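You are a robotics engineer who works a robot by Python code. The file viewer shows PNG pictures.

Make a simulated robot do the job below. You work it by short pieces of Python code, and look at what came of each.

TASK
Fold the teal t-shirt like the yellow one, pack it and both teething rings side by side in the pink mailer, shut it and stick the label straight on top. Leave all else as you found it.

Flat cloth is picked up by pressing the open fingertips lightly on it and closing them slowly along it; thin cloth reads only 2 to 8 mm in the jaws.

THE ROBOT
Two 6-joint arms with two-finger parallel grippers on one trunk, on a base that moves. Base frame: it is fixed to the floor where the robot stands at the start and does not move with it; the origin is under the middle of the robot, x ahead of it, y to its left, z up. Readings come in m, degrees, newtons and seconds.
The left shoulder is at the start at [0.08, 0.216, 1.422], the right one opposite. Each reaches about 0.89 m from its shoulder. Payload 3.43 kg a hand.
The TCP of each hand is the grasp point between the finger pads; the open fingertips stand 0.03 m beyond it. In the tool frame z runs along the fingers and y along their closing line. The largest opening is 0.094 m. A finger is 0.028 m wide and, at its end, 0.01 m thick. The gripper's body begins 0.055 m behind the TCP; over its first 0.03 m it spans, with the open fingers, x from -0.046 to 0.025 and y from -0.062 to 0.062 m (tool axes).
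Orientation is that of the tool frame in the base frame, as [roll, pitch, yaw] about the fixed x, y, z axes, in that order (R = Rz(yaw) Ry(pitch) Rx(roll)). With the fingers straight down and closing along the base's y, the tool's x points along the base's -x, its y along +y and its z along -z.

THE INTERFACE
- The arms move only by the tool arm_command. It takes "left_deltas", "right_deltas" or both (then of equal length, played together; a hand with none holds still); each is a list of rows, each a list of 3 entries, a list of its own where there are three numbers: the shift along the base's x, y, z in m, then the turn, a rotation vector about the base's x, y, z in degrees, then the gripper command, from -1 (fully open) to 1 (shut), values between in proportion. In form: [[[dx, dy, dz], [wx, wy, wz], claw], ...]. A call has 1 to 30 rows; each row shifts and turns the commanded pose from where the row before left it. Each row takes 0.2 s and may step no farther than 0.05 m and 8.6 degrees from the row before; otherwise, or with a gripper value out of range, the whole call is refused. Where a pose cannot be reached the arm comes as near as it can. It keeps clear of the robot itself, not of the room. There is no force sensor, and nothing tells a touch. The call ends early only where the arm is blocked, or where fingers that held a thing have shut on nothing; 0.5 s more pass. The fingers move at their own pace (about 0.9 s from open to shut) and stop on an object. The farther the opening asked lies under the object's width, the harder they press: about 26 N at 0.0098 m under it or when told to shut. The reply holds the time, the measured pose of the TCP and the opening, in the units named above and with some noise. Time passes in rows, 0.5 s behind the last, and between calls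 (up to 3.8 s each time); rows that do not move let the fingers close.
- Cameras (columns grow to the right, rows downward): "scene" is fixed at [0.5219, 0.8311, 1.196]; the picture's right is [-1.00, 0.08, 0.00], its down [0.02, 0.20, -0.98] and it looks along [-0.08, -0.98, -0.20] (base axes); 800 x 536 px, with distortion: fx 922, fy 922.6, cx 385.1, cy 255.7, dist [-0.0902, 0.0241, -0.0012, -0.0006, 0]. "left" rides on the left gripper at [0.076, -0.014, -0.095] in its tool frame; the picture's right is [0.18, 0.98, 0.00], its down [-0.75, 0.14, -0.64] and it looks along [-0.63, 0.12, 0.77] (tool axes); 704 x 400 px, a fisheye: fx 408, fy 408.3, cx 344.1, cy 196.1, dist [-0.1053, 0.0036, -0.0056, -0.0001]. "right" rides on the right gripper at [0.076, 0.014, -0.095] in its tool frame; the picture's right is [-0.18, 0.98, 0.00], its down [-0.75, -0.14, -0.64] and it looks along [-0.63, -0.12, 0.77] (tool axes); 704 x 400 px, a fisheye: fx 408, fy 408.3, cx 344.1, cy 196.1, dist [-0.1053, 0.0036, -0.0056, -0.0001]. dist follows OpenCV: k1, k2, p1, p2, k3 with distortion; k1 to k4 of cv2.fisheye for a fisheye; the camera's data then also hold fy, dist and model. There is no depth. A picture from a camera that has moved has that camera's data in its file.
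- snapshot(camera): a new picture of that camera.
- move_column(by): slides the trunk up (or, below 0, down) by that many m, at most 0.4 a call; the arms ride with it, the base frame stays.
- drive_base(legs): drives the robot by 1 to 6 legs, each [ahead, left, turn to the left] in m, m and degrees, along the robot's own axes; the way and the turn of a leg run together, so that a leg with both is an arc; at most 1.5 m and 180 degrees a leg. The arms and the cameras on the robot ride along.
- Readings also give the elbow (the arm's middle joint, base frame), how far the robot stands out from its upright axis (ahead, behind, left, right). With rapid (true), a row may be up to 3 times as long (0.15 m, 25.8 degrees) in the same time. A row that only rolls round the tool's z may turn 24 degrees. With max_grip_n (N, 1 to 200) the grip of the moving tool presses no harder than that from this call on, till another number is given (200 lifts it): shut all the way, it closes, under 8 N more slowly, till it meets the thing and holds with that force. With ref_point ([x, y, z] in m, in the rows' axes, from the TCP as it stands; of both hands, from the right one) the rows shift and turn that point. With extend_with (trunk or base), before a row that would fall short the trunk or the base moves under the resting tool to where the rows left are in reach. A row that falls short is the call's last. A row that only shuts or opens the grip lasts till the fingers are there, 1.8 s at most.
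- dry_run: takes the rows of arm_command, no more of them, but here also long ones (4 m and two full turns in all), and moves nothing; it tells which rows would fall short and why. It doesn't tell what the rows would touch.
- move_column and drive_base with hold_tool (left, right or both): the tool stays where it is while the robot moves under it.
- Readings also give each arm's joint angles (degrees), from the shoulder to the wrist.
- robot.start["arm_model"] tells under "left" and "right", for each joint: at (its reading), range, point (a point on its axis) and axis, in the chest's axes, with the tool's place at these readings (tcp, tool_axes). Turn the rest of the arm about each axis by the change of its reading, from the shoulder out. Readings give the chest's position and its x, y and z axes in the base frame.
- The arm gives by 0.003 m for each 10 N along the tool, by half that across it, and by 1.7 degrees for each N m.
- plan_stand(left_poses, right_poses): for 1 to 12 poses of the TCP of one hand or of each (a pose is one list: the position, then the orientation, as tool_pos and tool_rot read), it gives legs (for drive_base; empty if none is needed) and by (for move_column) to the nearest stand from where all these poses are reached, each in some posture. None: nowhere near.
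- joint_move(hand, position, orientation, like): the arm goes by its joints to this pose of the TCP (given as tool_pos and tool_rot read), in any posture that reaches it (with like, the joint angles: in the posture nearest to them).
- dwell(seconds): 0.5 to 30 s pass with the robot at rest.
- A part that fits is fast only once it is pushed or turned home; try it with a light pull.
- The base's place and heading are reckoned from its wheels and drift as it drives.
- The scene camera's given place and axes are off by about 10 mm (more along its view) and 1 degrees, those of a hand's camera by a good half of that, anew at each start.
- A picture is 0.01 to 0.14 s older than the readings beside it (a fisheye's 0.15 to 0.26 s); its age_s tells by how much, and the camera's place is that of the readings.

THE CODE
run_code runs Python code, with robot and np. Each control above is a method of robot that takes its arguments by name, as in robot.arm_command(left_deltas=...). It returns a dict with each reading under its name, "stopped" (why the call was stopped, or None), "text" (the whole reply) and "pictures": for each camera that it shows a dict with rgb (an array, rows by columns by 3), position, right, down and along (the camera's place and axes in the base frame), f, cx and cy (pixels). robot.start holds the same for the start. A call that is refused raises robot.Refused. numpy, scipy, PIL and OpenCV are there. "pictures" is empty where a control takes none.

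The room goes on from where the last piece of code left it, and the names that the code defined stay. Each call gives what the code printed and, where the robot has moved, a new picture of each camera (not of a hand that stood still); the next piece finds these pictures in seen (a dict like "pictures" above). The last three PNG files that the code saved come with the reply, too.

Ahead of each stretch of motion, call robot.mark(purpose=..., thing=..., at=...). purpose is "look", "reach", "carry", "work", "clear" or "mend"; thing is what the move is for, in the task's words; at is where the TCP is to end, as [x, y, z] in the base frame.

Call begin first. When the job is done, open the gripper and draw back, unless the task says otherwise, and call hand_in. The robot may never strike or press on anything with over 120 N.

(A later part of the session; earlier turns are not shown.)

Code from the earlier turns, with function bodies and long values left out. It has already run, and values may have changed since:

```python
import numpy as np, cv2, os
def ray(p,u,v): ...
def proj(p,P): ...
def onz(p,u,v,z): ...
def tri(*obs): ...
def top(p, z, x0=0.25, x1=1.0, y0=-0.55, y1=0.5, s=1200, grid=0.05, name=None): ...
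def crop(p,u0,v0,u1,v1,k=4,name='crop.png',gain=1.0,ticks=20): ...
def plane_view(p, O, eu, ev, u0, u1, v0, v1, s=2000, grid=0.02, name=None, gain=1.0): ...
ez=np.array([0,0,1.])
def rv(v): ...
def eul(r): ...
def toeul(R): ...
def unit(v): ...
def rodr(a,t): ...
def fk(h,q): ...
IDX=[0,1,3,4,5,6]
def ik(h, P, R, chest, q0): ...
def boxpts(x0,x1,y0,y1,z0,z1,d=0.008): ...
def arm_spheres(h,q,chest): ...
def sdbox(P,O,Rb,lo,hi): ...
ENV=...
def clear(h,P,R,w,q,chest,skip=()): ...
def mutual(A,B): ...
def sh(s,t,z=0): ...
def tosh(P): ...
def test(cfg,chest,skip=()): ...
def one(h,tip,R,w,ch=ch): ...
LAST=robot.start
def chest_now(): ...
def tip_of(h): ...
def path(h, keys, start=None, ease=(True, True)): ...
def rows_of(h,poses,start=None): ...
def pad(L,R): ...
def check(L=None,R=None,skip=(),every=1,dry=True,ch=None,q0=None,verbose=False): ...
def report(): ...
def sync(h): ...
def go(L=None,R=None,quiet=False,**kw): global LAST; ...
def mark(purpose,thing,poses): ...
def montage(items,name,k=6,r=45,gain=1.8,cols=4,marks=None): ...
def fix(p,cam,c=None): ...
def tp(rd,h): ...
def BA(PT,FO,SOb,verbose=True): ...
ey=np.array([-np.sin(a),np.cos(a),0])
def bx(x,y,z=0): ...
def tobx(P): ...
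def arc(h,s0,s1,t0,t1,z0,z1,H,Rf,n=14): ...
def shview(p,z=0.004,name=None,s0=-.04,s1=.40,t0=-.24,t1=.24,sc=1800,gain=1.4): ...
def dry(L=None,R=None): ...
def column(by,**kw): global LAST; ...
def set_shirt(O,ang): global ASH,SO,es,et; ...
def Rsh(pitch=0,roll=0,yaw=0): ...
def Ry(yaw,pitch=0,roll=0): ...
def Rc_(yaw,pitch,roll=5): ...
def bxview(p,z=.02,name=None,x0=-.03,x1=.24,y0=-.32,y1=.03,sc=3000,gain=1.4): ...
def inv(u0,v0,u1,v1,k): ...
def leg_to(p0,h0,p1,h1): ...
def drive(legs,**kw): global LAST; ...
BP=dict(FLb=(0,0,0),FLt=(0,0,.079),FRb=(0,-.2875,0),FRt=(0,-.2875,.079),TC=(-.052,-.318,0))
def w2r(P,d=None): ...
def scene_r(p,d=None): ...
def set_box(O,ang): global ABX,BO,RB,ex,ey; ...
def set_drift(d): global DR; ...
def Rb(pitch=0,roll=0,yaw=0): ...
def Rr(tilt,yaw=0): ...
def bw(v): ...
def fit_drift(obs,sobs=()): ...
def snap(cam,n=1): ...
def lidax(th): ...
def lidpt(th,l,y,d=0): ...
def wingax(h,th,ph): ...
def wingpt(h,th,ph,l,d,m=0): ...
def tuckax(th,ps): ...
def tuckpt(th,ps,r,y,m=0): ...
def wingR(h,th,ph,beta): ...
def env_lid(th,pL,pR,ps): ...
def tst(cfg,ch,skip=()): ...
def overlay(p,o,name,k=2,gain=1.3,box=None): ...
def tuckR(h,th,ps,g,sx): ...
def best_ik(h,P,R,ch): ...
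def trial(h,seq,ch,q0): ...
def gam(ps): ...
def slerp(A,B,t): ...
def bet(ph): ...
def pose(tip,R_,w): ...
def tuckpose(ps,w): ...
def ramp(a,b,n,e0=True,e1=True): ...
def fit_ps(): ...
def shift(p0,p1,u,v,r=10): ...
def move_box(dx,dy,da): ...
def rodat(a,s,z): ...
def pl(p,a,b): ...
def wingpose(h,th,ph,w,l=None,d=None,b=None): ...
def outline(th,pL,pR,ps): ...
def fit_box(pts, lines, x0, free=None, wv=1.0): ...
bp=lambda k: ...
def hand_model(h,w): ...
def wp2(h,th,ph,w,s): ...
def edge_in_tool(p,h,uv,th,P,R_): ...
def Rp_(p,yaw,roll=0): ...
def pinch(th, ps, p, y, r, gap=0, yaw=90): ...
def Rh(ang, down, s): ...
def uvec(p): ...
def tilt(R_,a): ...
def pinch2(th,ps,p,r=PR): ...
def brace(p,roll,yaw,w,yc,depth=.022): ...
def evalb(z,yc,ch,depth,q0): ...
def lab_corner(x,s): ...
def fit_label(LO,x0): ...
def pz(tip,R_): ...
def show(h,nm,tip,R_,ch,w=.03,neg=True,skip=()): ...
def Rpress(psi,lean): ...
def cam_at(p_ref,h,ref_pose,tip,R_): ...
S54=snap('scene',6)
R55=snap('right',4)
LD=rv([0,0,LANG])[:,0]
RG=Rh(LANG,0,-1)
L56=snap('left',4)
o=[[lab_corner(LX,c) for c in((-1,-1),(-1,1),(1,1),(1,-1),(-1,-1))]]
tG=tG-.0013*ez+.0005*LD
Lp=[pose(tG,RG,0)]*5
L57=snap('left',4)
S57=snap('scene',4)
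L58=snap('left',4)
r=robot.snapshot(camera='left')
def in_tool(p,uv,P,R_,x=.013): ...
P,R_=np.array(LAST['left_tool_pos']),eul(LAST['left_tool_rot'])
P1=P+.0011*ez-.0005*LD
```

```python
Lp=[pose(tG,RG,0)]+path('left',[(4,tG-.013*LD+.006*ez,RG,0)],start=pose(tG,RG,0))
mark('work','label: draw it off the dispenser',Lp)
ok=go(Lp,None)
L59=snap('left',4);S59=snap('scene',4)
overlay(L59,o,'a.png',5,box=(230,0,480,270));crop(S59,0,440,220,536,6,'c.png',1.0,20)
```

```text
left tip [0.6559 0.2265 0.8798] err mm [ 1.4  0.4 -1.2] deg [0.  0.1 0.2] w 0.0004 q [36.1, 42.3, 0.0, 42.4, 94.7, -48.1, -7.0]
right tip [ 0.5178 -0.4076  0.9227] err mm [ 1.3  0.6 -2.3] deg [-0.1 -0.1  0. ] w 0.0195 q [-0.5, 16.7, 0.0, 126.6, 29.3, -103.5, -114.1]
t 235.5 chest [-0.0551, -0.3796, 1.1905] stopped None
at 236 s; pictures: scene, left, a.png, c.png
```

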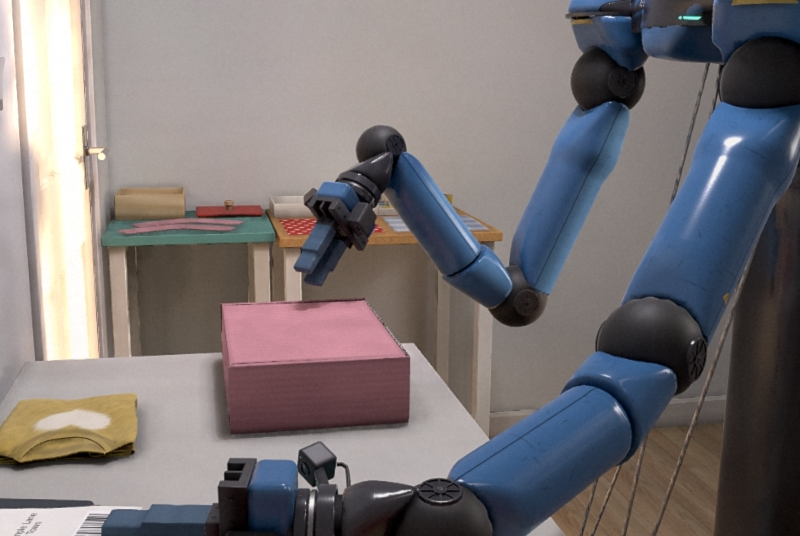

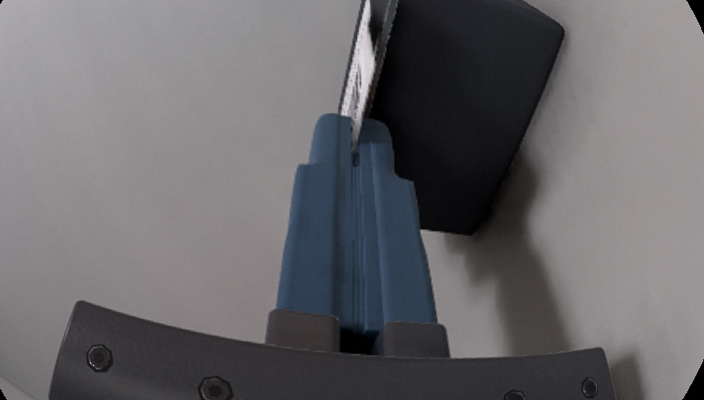

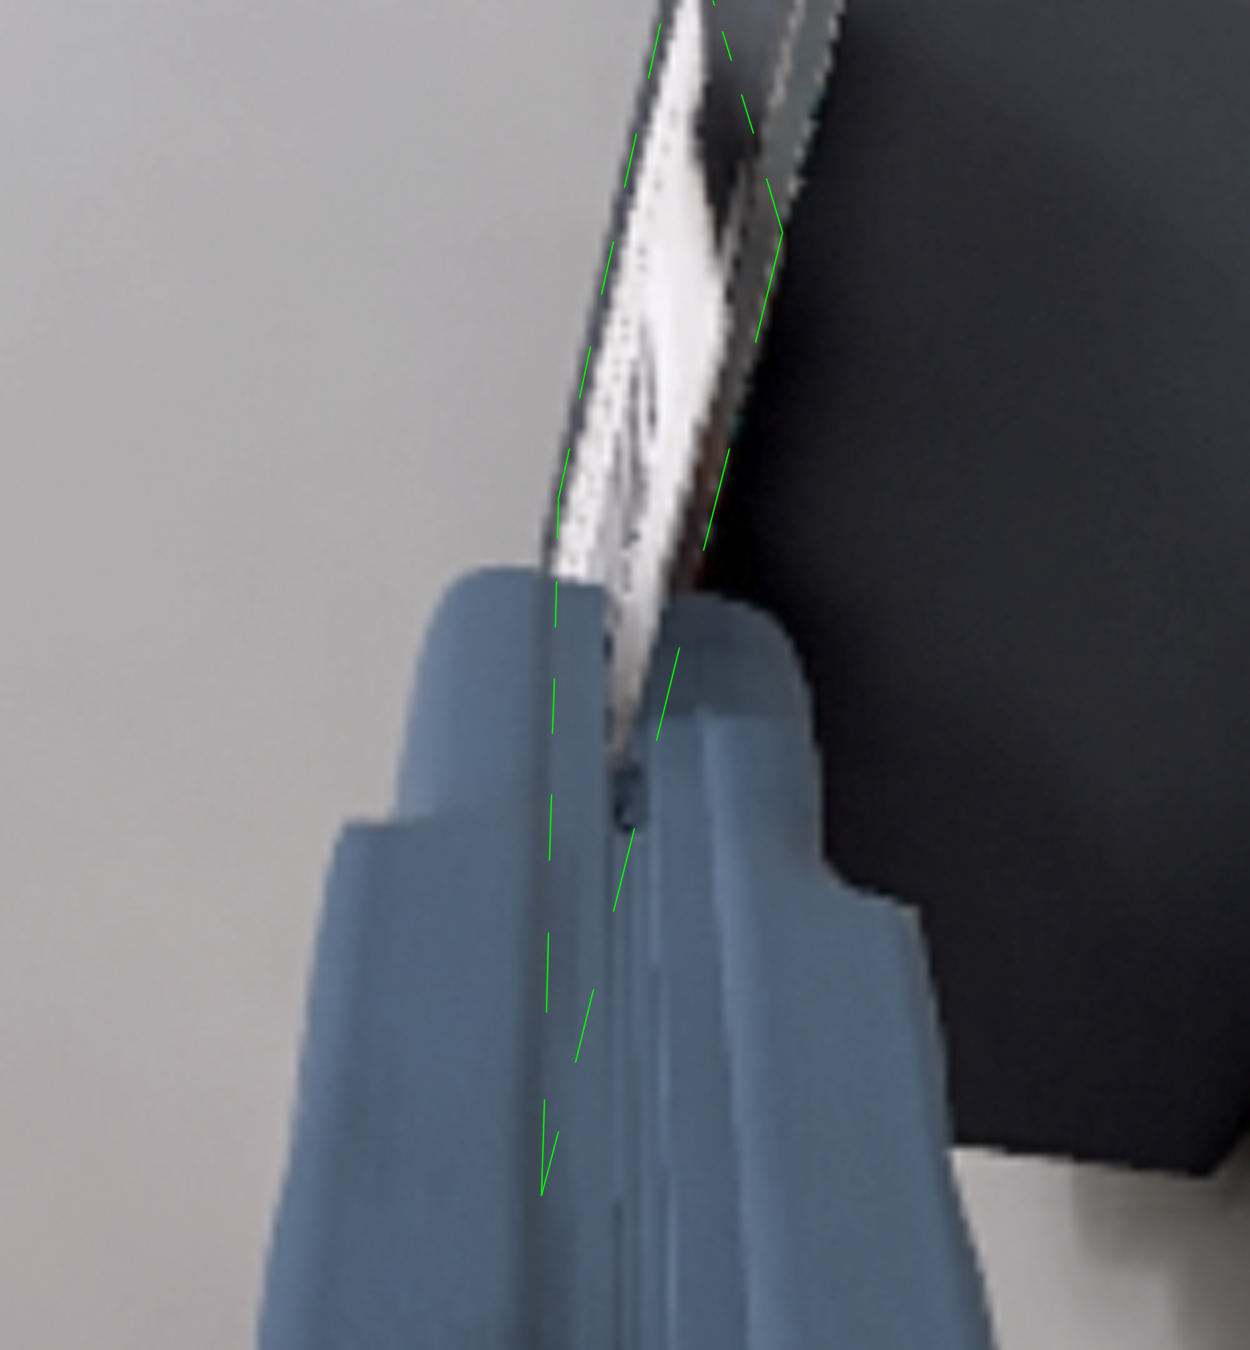

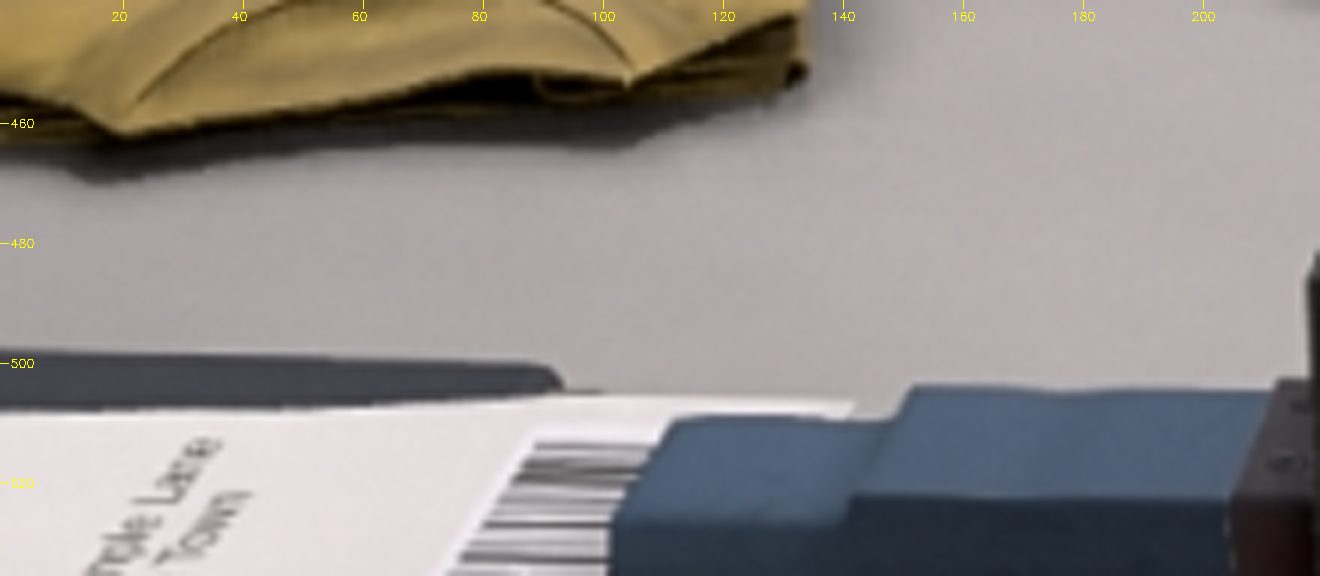

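```python
Lp=path('left',[(5,tG-.028*LD+.022*ez,RG,0)])
mark('work','label: draw it off the dispenser',Lp)
ok=go(Lp,None)
L60=snap('left',4);S60=snap('scene',4)
overlay(L60,o,'a.png',5,box=(230,0,480,270));crop(S60,0,440,220,536,6,'c.png',1.0,20)
```

```text
left tip [0.6392 0.2274 0.8964] err mm [-0.4  0.  -0.6] deg [-0.1  0.1  0.1] w 0.0004 q [37.3, 38.8, 0.0, 51.7, 89.5, -49.2, 0.8]
right tip [ 0.5169 -0.4079  0.9233] err mm [ 0.4  0.3 -1.7] deg [-0.1 -0.1  0. ] w 0.0195 q [-0.5, 16.7, 0.0, 126.6, 29.3, -103.5, -114.1]
t 236.8 chest [-0.0564, -0.38, 1.1905] stopped None
at 237 s; pictures: scene, left, a.png, c.png
```

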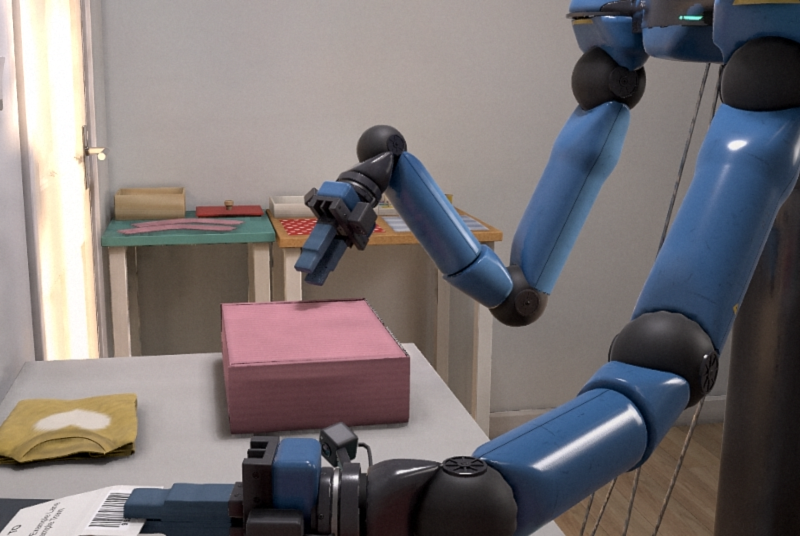

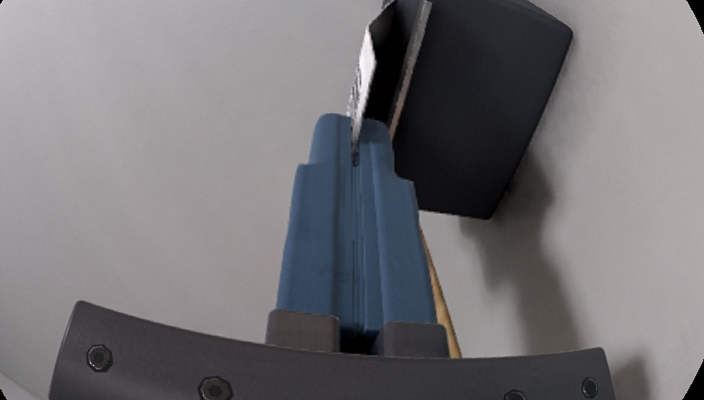

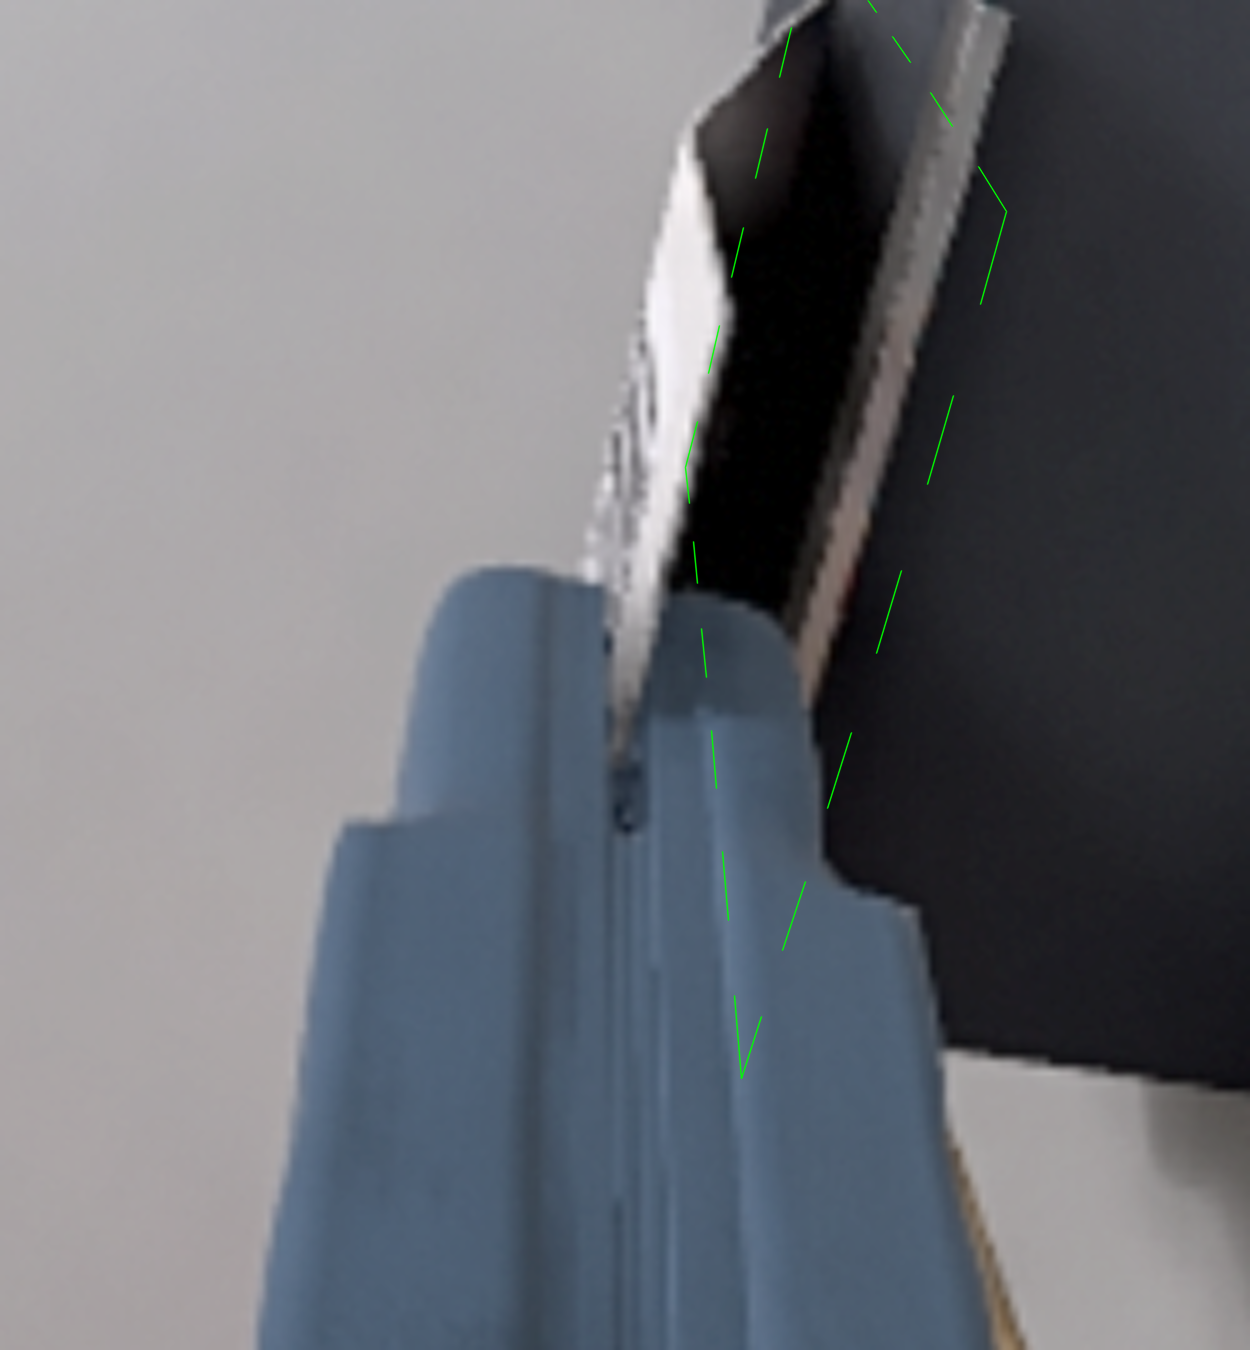

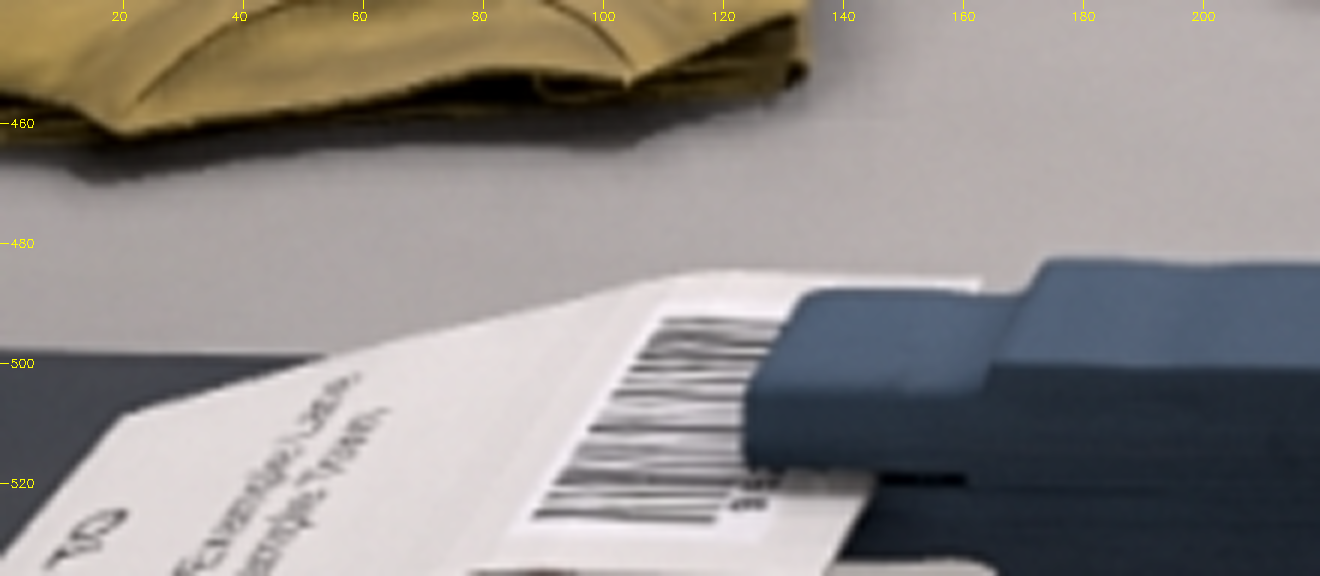

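```python
pts=[(S59,bp('FLb'),(408.8,421.2)),(S59,bp('FLt'),(410,356.3)),(S59,bp('BLb'),(230.3,433.2)),(S59,bp('BLt'),(228,366.2)),(S59,bp('BRt'),(220,302.8)),(S59,bp('FRt'),(364.8,297.3))]
montage([(p,*uv) for p,f,uv in pts]+[(R55,604,234),(R55,229,146)],'a.png',k=11,r=16,gain=1.5,marks=[[uv] for p,f,uv in pts]+[[proj(R55,bx(*BP['FRt']))[0]],[proj(R55,bx(*BP['BLt']))[0]]])
t0=tip_of('left');RO=Rh(ABX,14,-1);tO=bx(.115,-.144,.185)
Lp=path('left',[(5,t0-.022*LD+.062*ez,RG,0),(13,bx(.19,.15,.195),slerp(RG,RO,.55),0),(24,tO,RO,0)])
ENV.pop('label',None)
check(Lp,None,verbose=True,every=2)
```

```text
left max step 0.039 m 1.7 deg 24 rows
0 left [ 37.  38.   0.  54.  88. -49.   3.] 0.0 bar 0.04
2 left [ 38.  37.   0.  62.  83. -51.  11.] 0.0 table 0.063
4 left [ 39.  36.   0.  68.  79. -52.  18.] 0.0 table 0.071
6 left [ 38.  32.   0.  79.  72. -52.  27.] 0.0 table 0.071
8 left [ 33.  24.   0.  95.  59. -52.  42.] 0.0 table 0.074
10 left [ 25.  17.   0. 110.  43. -52.  57.] 0.0 table 0.084
12 left [ 16.  12.   0. 119.  28. -53.  70.] 0.0 table 0.096
14 left [  7.   9.   0. 125.  14. -54.  80.] 0.0 wallL 0.099
16 left [ -5.   7.   0. 129.  -2. -56.  92.] 0.0 wallL 0.069
18 left [-17.   7.   0. 129. -18. -60. 102.] 0.0 lid 0.068
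20 left [-28.   8.   0. 128. -29. -64. 110.] 0.0 lid 0.067
22 left [-34.  10.   0. 125. -36. -67. 115.] 0.0 lid 0.066
23 left [-36.  11.   0. 124. -38. -68. 116.] 0.0 lid 0.065
{'left': {'err': (0.0, 23), 'mar': (18, 16), 'clr': (0.04, 'bar', 0)}, 'right': {'err': (0.0, 23), 'mar': (11, 0), 'clr': (0.031, 'lid', 0)}} mutual (0.02, 23) end q {'left': [-36.0, 11.0, 0.0, 124.0, -38.0, -68.0, 116.0], 'right': [-0.0, 17.0, 0.0, 127.0, 29.0, -104.0, -114.0]}
DRY: every row is in reach
at 237 s; pictures: scene, a.png
```

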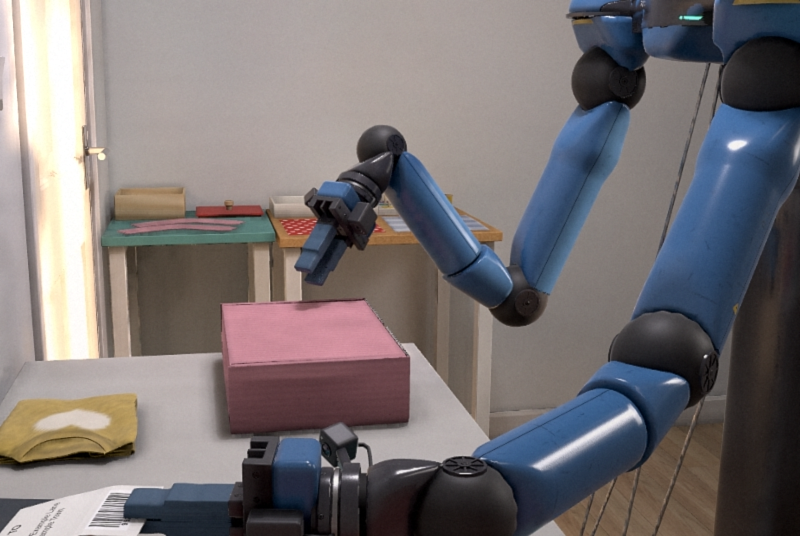

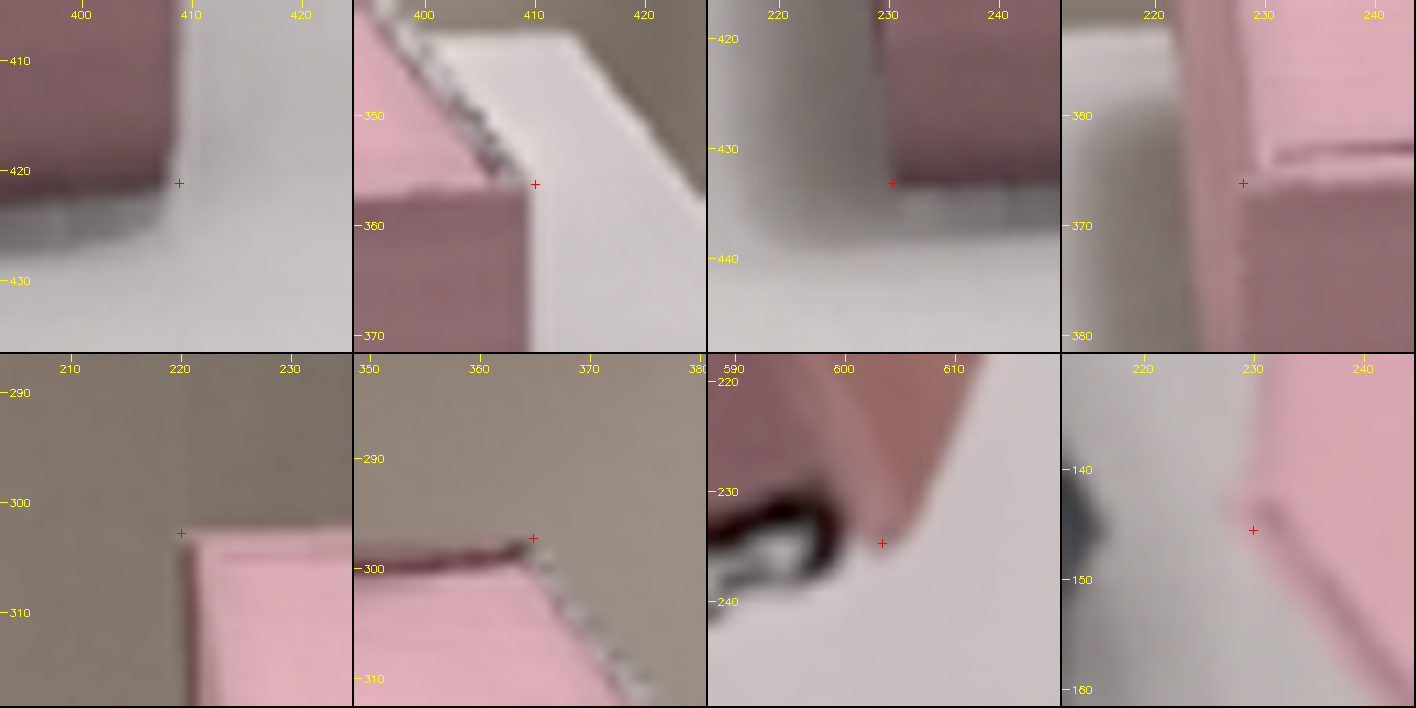

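```python
pts=[(S59,bp('FLb'),(408.2,421.5)),(S59,bp('FLt'),(409.6,356.5)),(S59,bp('BLb'),(230.1,433.3)),(S59,bp('BLt'),(227.8,366.3)),(S59,bp('BRt'),(220,302.7)),(S59,bp('FRt'),(365,297.7)),(R55,bp('FRt'),(603.8,235.8)),(R55,bp('BLt'),(227.3,143))]
x=fit_box(pts,[],[0,0,0,0,88,88,90],free=[0,1,2]);move_box(*x[:3]);env_lid(0,88,88,90);print(ABX)
ch=chest_now()
def both(Lc,Rc_):
    S={};s=''
    for h,(tip,R_,w),q0 in(('left',Lc,[-40,5,0,122,-45,-60,125]),('right',Rc_,[-5,25,0,110,30,-100,-100])):
        P=tip-.03*R_[:,2];q,e,m=ik(h,P,R_,ch,q0);c,S[h]=clear(h,P,R_,w,q,ch,('tuck','tuck2'));k=min(c,key=c.get);s+=f'{h[0]} {q[IDX].round(0).astype(int).tolist()} m{m:.0f} {k} {c[k]:.3f} | '
    print(s,'mutual %.3f'%mutual(S['left'],S['right']))
Llay=(bx(.061,-.144,.092),Rh(ABX,20,-1),0);Lhi=(bx(.115,-.144,.185),Rh(ABX,14,-1),0)
for psi,le in((42,46),(60,48),(72,48),(72,54),(85,52)):
    print(psi,le);both(Llay,(bx(.135,-.144,.088),Rpress(psi,le),0));both(Lhi,(bx(.135,-.26,.115),Rpress(psi,le),0))
```

```text
fit [-1.00e-03 -3.00e-04  5.54e-02  0.00e+00  8.80e+01  8.80e+01  9.00e+01] 
res [-1.6  1.1 -2.3  1.1 -0.1  1.1 -0.1  1.   1.1  1.  -1.3  0.1  0.7  0.1
  3.2  3.3]
7.113130266506638
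42 46
l [-41, -1, 124, -42, -66, 127] m23 lid 0.003 | r [-15, 21, 112, 19, -90, -110] m25 lid 0.001 |  mutual -0.007
l [-36, 11, 124, -38, -68, 117] m23 lid 0.065 | r [1, 22, 116, 30, -99, -118] m16 lid 0.028 |  mutual 0.061
60 48
l [-41, -1, 124, -42, -66, 127] m23 lid 0.003 | r [-9, 24, 105, 35, -93, -127] m22 lid 0.001 |  mutual 0.019
l [-36, 11, 124, -38, -68, 117] m23 lid 0.065 | r [6, 26, 107, 44, -104, -133] m11 lid 0.028 |  mutual 0.083
72 48
l [-41, -1, 124, -42, -66, 127] m23 lid 0.003 | r [-7, 28, 98, 43, -98, -138] m17 lid 0.001 |  mutual 0.033
l [-36, 11, 124, -38, -68, 117] m23 lid 0.065 | r [7, 31, 99, 50, -109, -143] m6 lid 0.028 |  mutual 0.098
72 54
l [-41, -1, 124, -42, -66, 127] m23 lid 0.003 | r [-5, 26, 98, 48, -94, -140] m21 lid -0.000 |  mutual 0.045
l [-36, 11, 124, -38, -68, 117] m23 lid 0.065 | r [9, 29, 99, 56, -105, -144] m10 lid 0.027 |  mutual 0.103
85 52
l [-41, -1, 124, -42, -66, 127] m23 lid 0.003 | r [-4, 33, 88, 53, -102, -151] m13 lid 0.000 |  mutual 0.048
l [-36, 11, 124, -38, -68, 117] m23 lid 0.065 | r [9, 35, 88, 58, -112, -154] m3 lid 0.027 |  mutual 0.114
at 237 s; pictures: none, as the robot has not moved
```

```python
RO=Rh(ABX,14,-1);tO=bx(.115,-.144,.185);RPr=Rpress(66,52)
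Lp=path('left',[(5,t0-.022*LD+.062*ez,RG,0),(13,bx(.19,.15,.195),slerp(RG,RO,.55),0),(25,tO,RO,0)])
Rp=path('right',[(6,None,None,None),(16,bx(.135,-.25,.114),RPr,0)])
check(Lp,Rp,every=2)
mark('carry','label',Lp)
ok=go(Lp,Rp)
L61=snap('left',4);S61=snap('scene',6);R61=snap('right',4)
crop(S61,210,190,470,400,5,'c.png',1.2,20)
```

```text
left max step 0.039 m 1.7 deg 25 rows
right max step 0.008 m 3.4 deg 25 rows
{'left': {'err': (0.0, 24), 'mar': (17, 18), 'clr': (0.04, 'bar', 0)}, 'right': {'err': (0.0, 24), 'mar': (11, 0), 'clr': (0.026, 'lid', 14)}} mutual (0.086, 24) end q {'left': [-36.0, 11.0, 0.0, 124.0, -38.0, -68.0, 117.0], 'right': [7.0, 26.0, 0.0, 104.0, 50.0, -102.0, -138.0]}
DRY: every row is in reach
left tip [ 0.5325 -0.3003  0.9842] err mm [ 0.1 -0.6 -0.8] deg [ 0.1  0.  -0.3] w 0.0004 q [-36.1, 10.8, 0.0, 124.5, -37.8, -67.5, 116.3]
right tip [ 0.5653 -0.4026  0.9124] err mm [-0.1 -0.3 -1.6] deg [-0.1 -0.2  0.1] w 0.0 q [6.7, 26.3, 0.0, 103.6, 50.3, -102.3, -138.8]
t 242.2 chest [-0.0563, -0.3802, 1.1905] stopped None
at 242 s; pictures: scene, right, left, c.png
```

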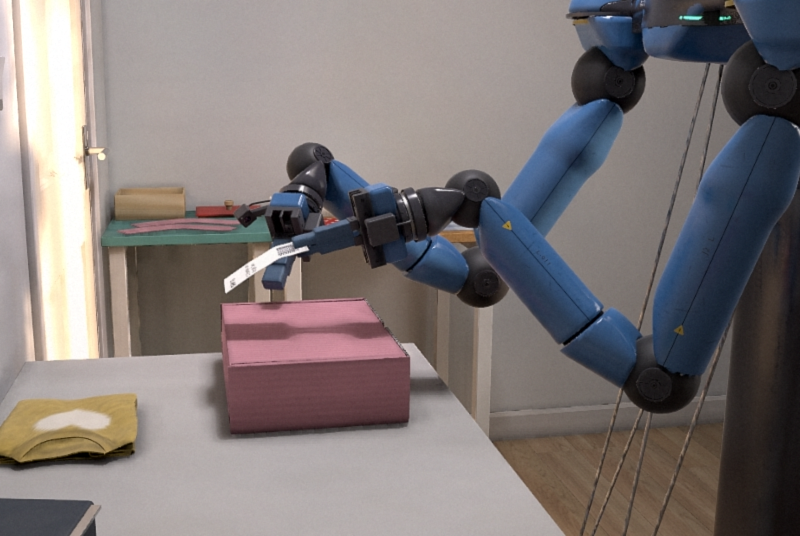

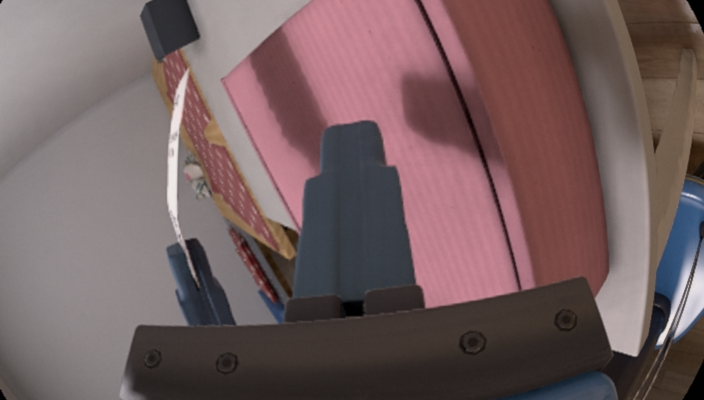

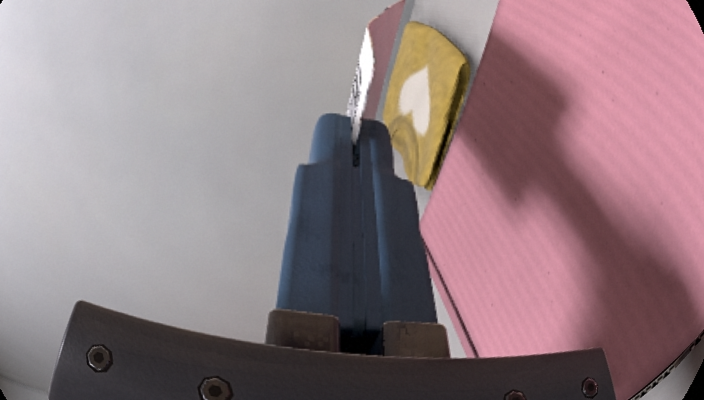

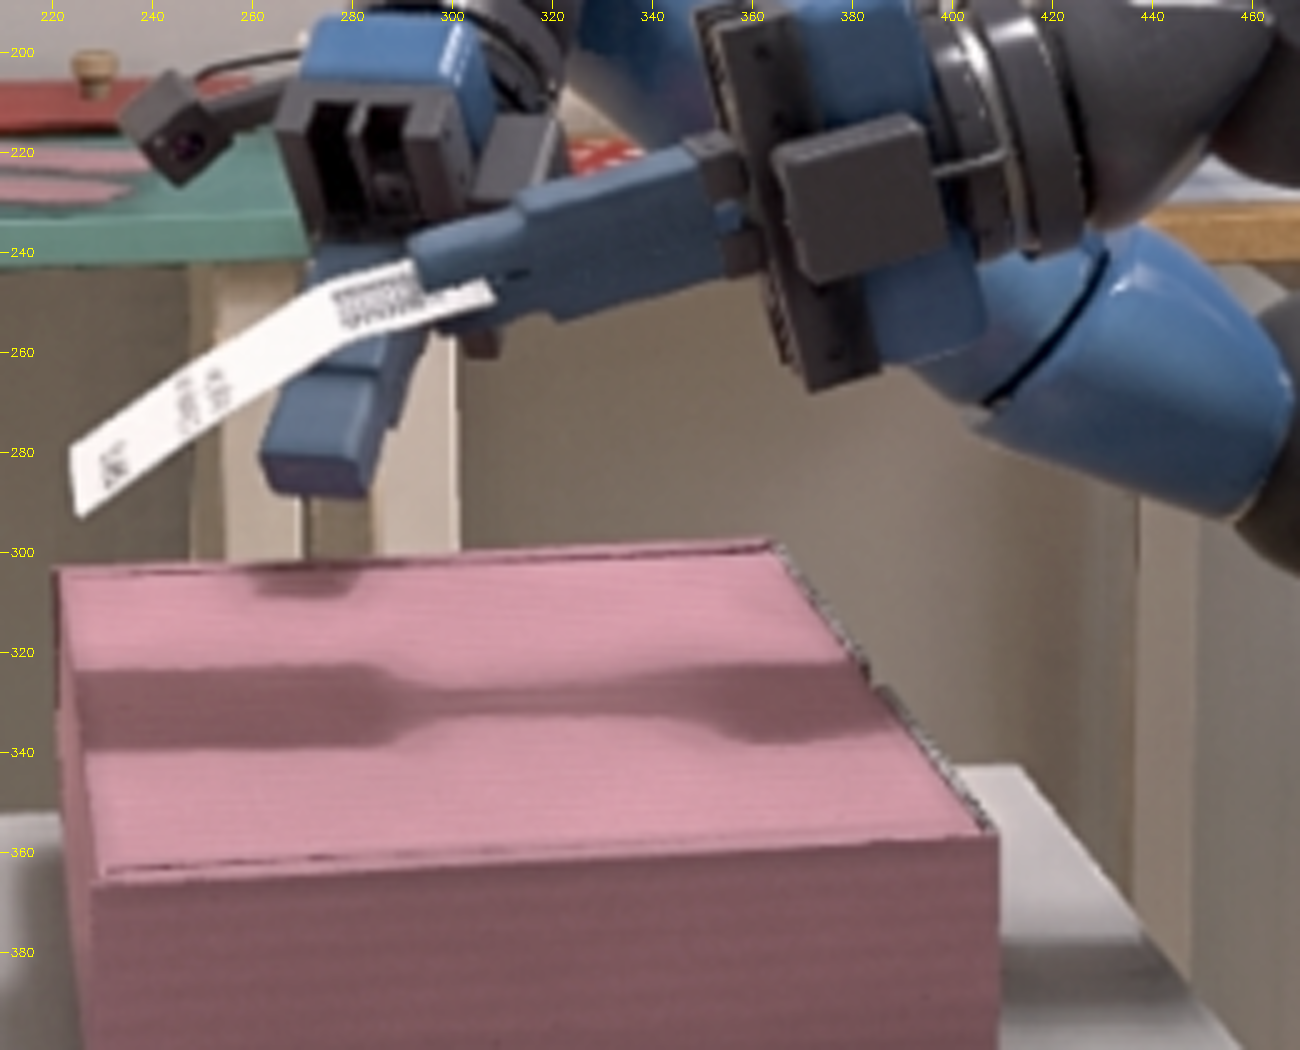

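```python
montage([(S61,223,278),(S61,225,293),(S61,308,249),(S61,275,252),(R61,187,72),(R61,178,100),(R61,195,283),(L61,372,45)],'a.png',k=8,r=22,gain=1.0)
def ony(p,uv,y):
    o,d=ray(p,*uv);return tobx(o+d*((bx(0,y,0)-o)@ey)/(d@ey)).round(4)
print('far right',ony(S61,(223.2,278.3),-.182),'far left',ony(S61,(225.2,293),-.106),'near left',ony(S61,(308.5,249.8),-.106),'joint left',ony(S61,(277,257.5),-.106),'tip',tobx(tip_of('left')))
```

```text
far right [ 0.2011 -0.182   0.139 ] far left [ 0.2008 -0.106   0.1378] near left [ 0.0998 -0.106   0.1874] joint left [ 0.1379 -0.106   0.1792] tip [ 0.115 -0.144  0.185]
at 242 s; pictures: a.png
```

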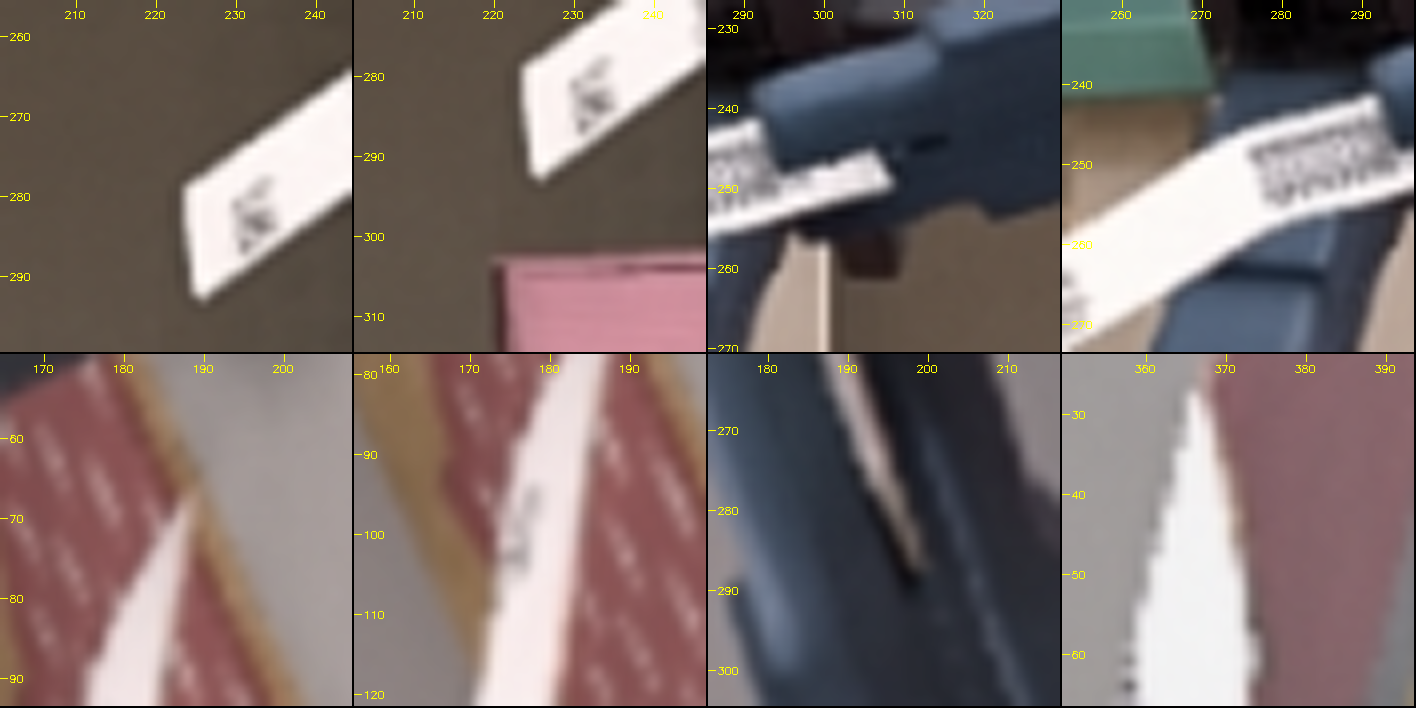

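```python
YL=-.1438;RLy=Rh(ABX,18,-1)
Lp=path('left',[(5,bx(.078,YL,.138),RO,0),(7,bx(.073,YL,.126),RO,0),(9,bx(.0655,YL,.11),Rh(ABX,15.5,-1),0),(12,bx(.0612,YL,.0928),RLy,0)])
check(Lp,None,skip=('tuck','tuck2'),verbose=True,every=2)
mark('carry','label',Lp)
ok=go(Lp,None)
L62=snap('left',4);S62=snap('scene',6);R62=snap('right',4)
crop(S62,210,240,470,380,5,'c.png',1.2,20);bxview(R62,.0803,'b.png',-.01,.22,-.3,.01,3500,1.2);crop(L62,280,0,480,200,5,'a.png',1.2,20)
```

```text
left max step 0.015 m 1.0 deg 12 rows
0 left [-37.  10.   0. 125. -39. -67. 117.] 0.0 lid 0.059
2 left [-38.   6.   0. 125. -41. -66. 121.] 0.0 lid 0.039
4 left [-40.   2.   0. 125. -44. -64. 124.] 0.0 wallF 0.027
6 left [-41.   1.   0. 125. -45. -63. 127.] 0.0 wallF 0.026
8 left [-41.  -1.   0. 124. -45. -63. 128.] 0.0 lid 0.02
10 left [-41.  -1.   0. 124. -45. -64. 128.] 0.0 lid 0.007
11 left [-41.  -1.   0. 124. -44. -64. 128.] 0.0 lid 0.003
{'left': {'err': (0.0, 11), 'mar': (22, 0), 'clr': (0.003, 'lid', 11)}, 'right': {'err': (0.0, 11), 'mar': (13, 0), 'clr': (0.026, 'lid', 0)}} mutual (0.09, 0) end q {'left': [-41.0, -1.0, 0.0, 124.0, -44.0, -64.0, 128.0], 'right': [7.0, 26.0, 0.0, 104.0, 50.0, -102.0, -138.0]}
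DRY: every row is in reach
left tip [ 0.4789 -0.3065  0.8925] err mm [-0.1 -0.5 -0.3] deg [-0.1  0.1  0.2] w 0.0004 q [-41.5, -1.4, 0.0, 123.7, -44.5, -64.2, 128.6]
right tip [ 0.5652 -0.4026  0.9124] err mm [-0.2 -0.3 -1.6] deg [-0.1 -0.2  0.1] w 0.0 q [6.7, 26.3, 0.0, 103.6, 50.3, -102.3, -138.8]
t 245.0 chest [-0.0564, -0.3801, 1.1905] stopped None
at 245 s; pictures: scene, left, c.png, b.png, a.png
```

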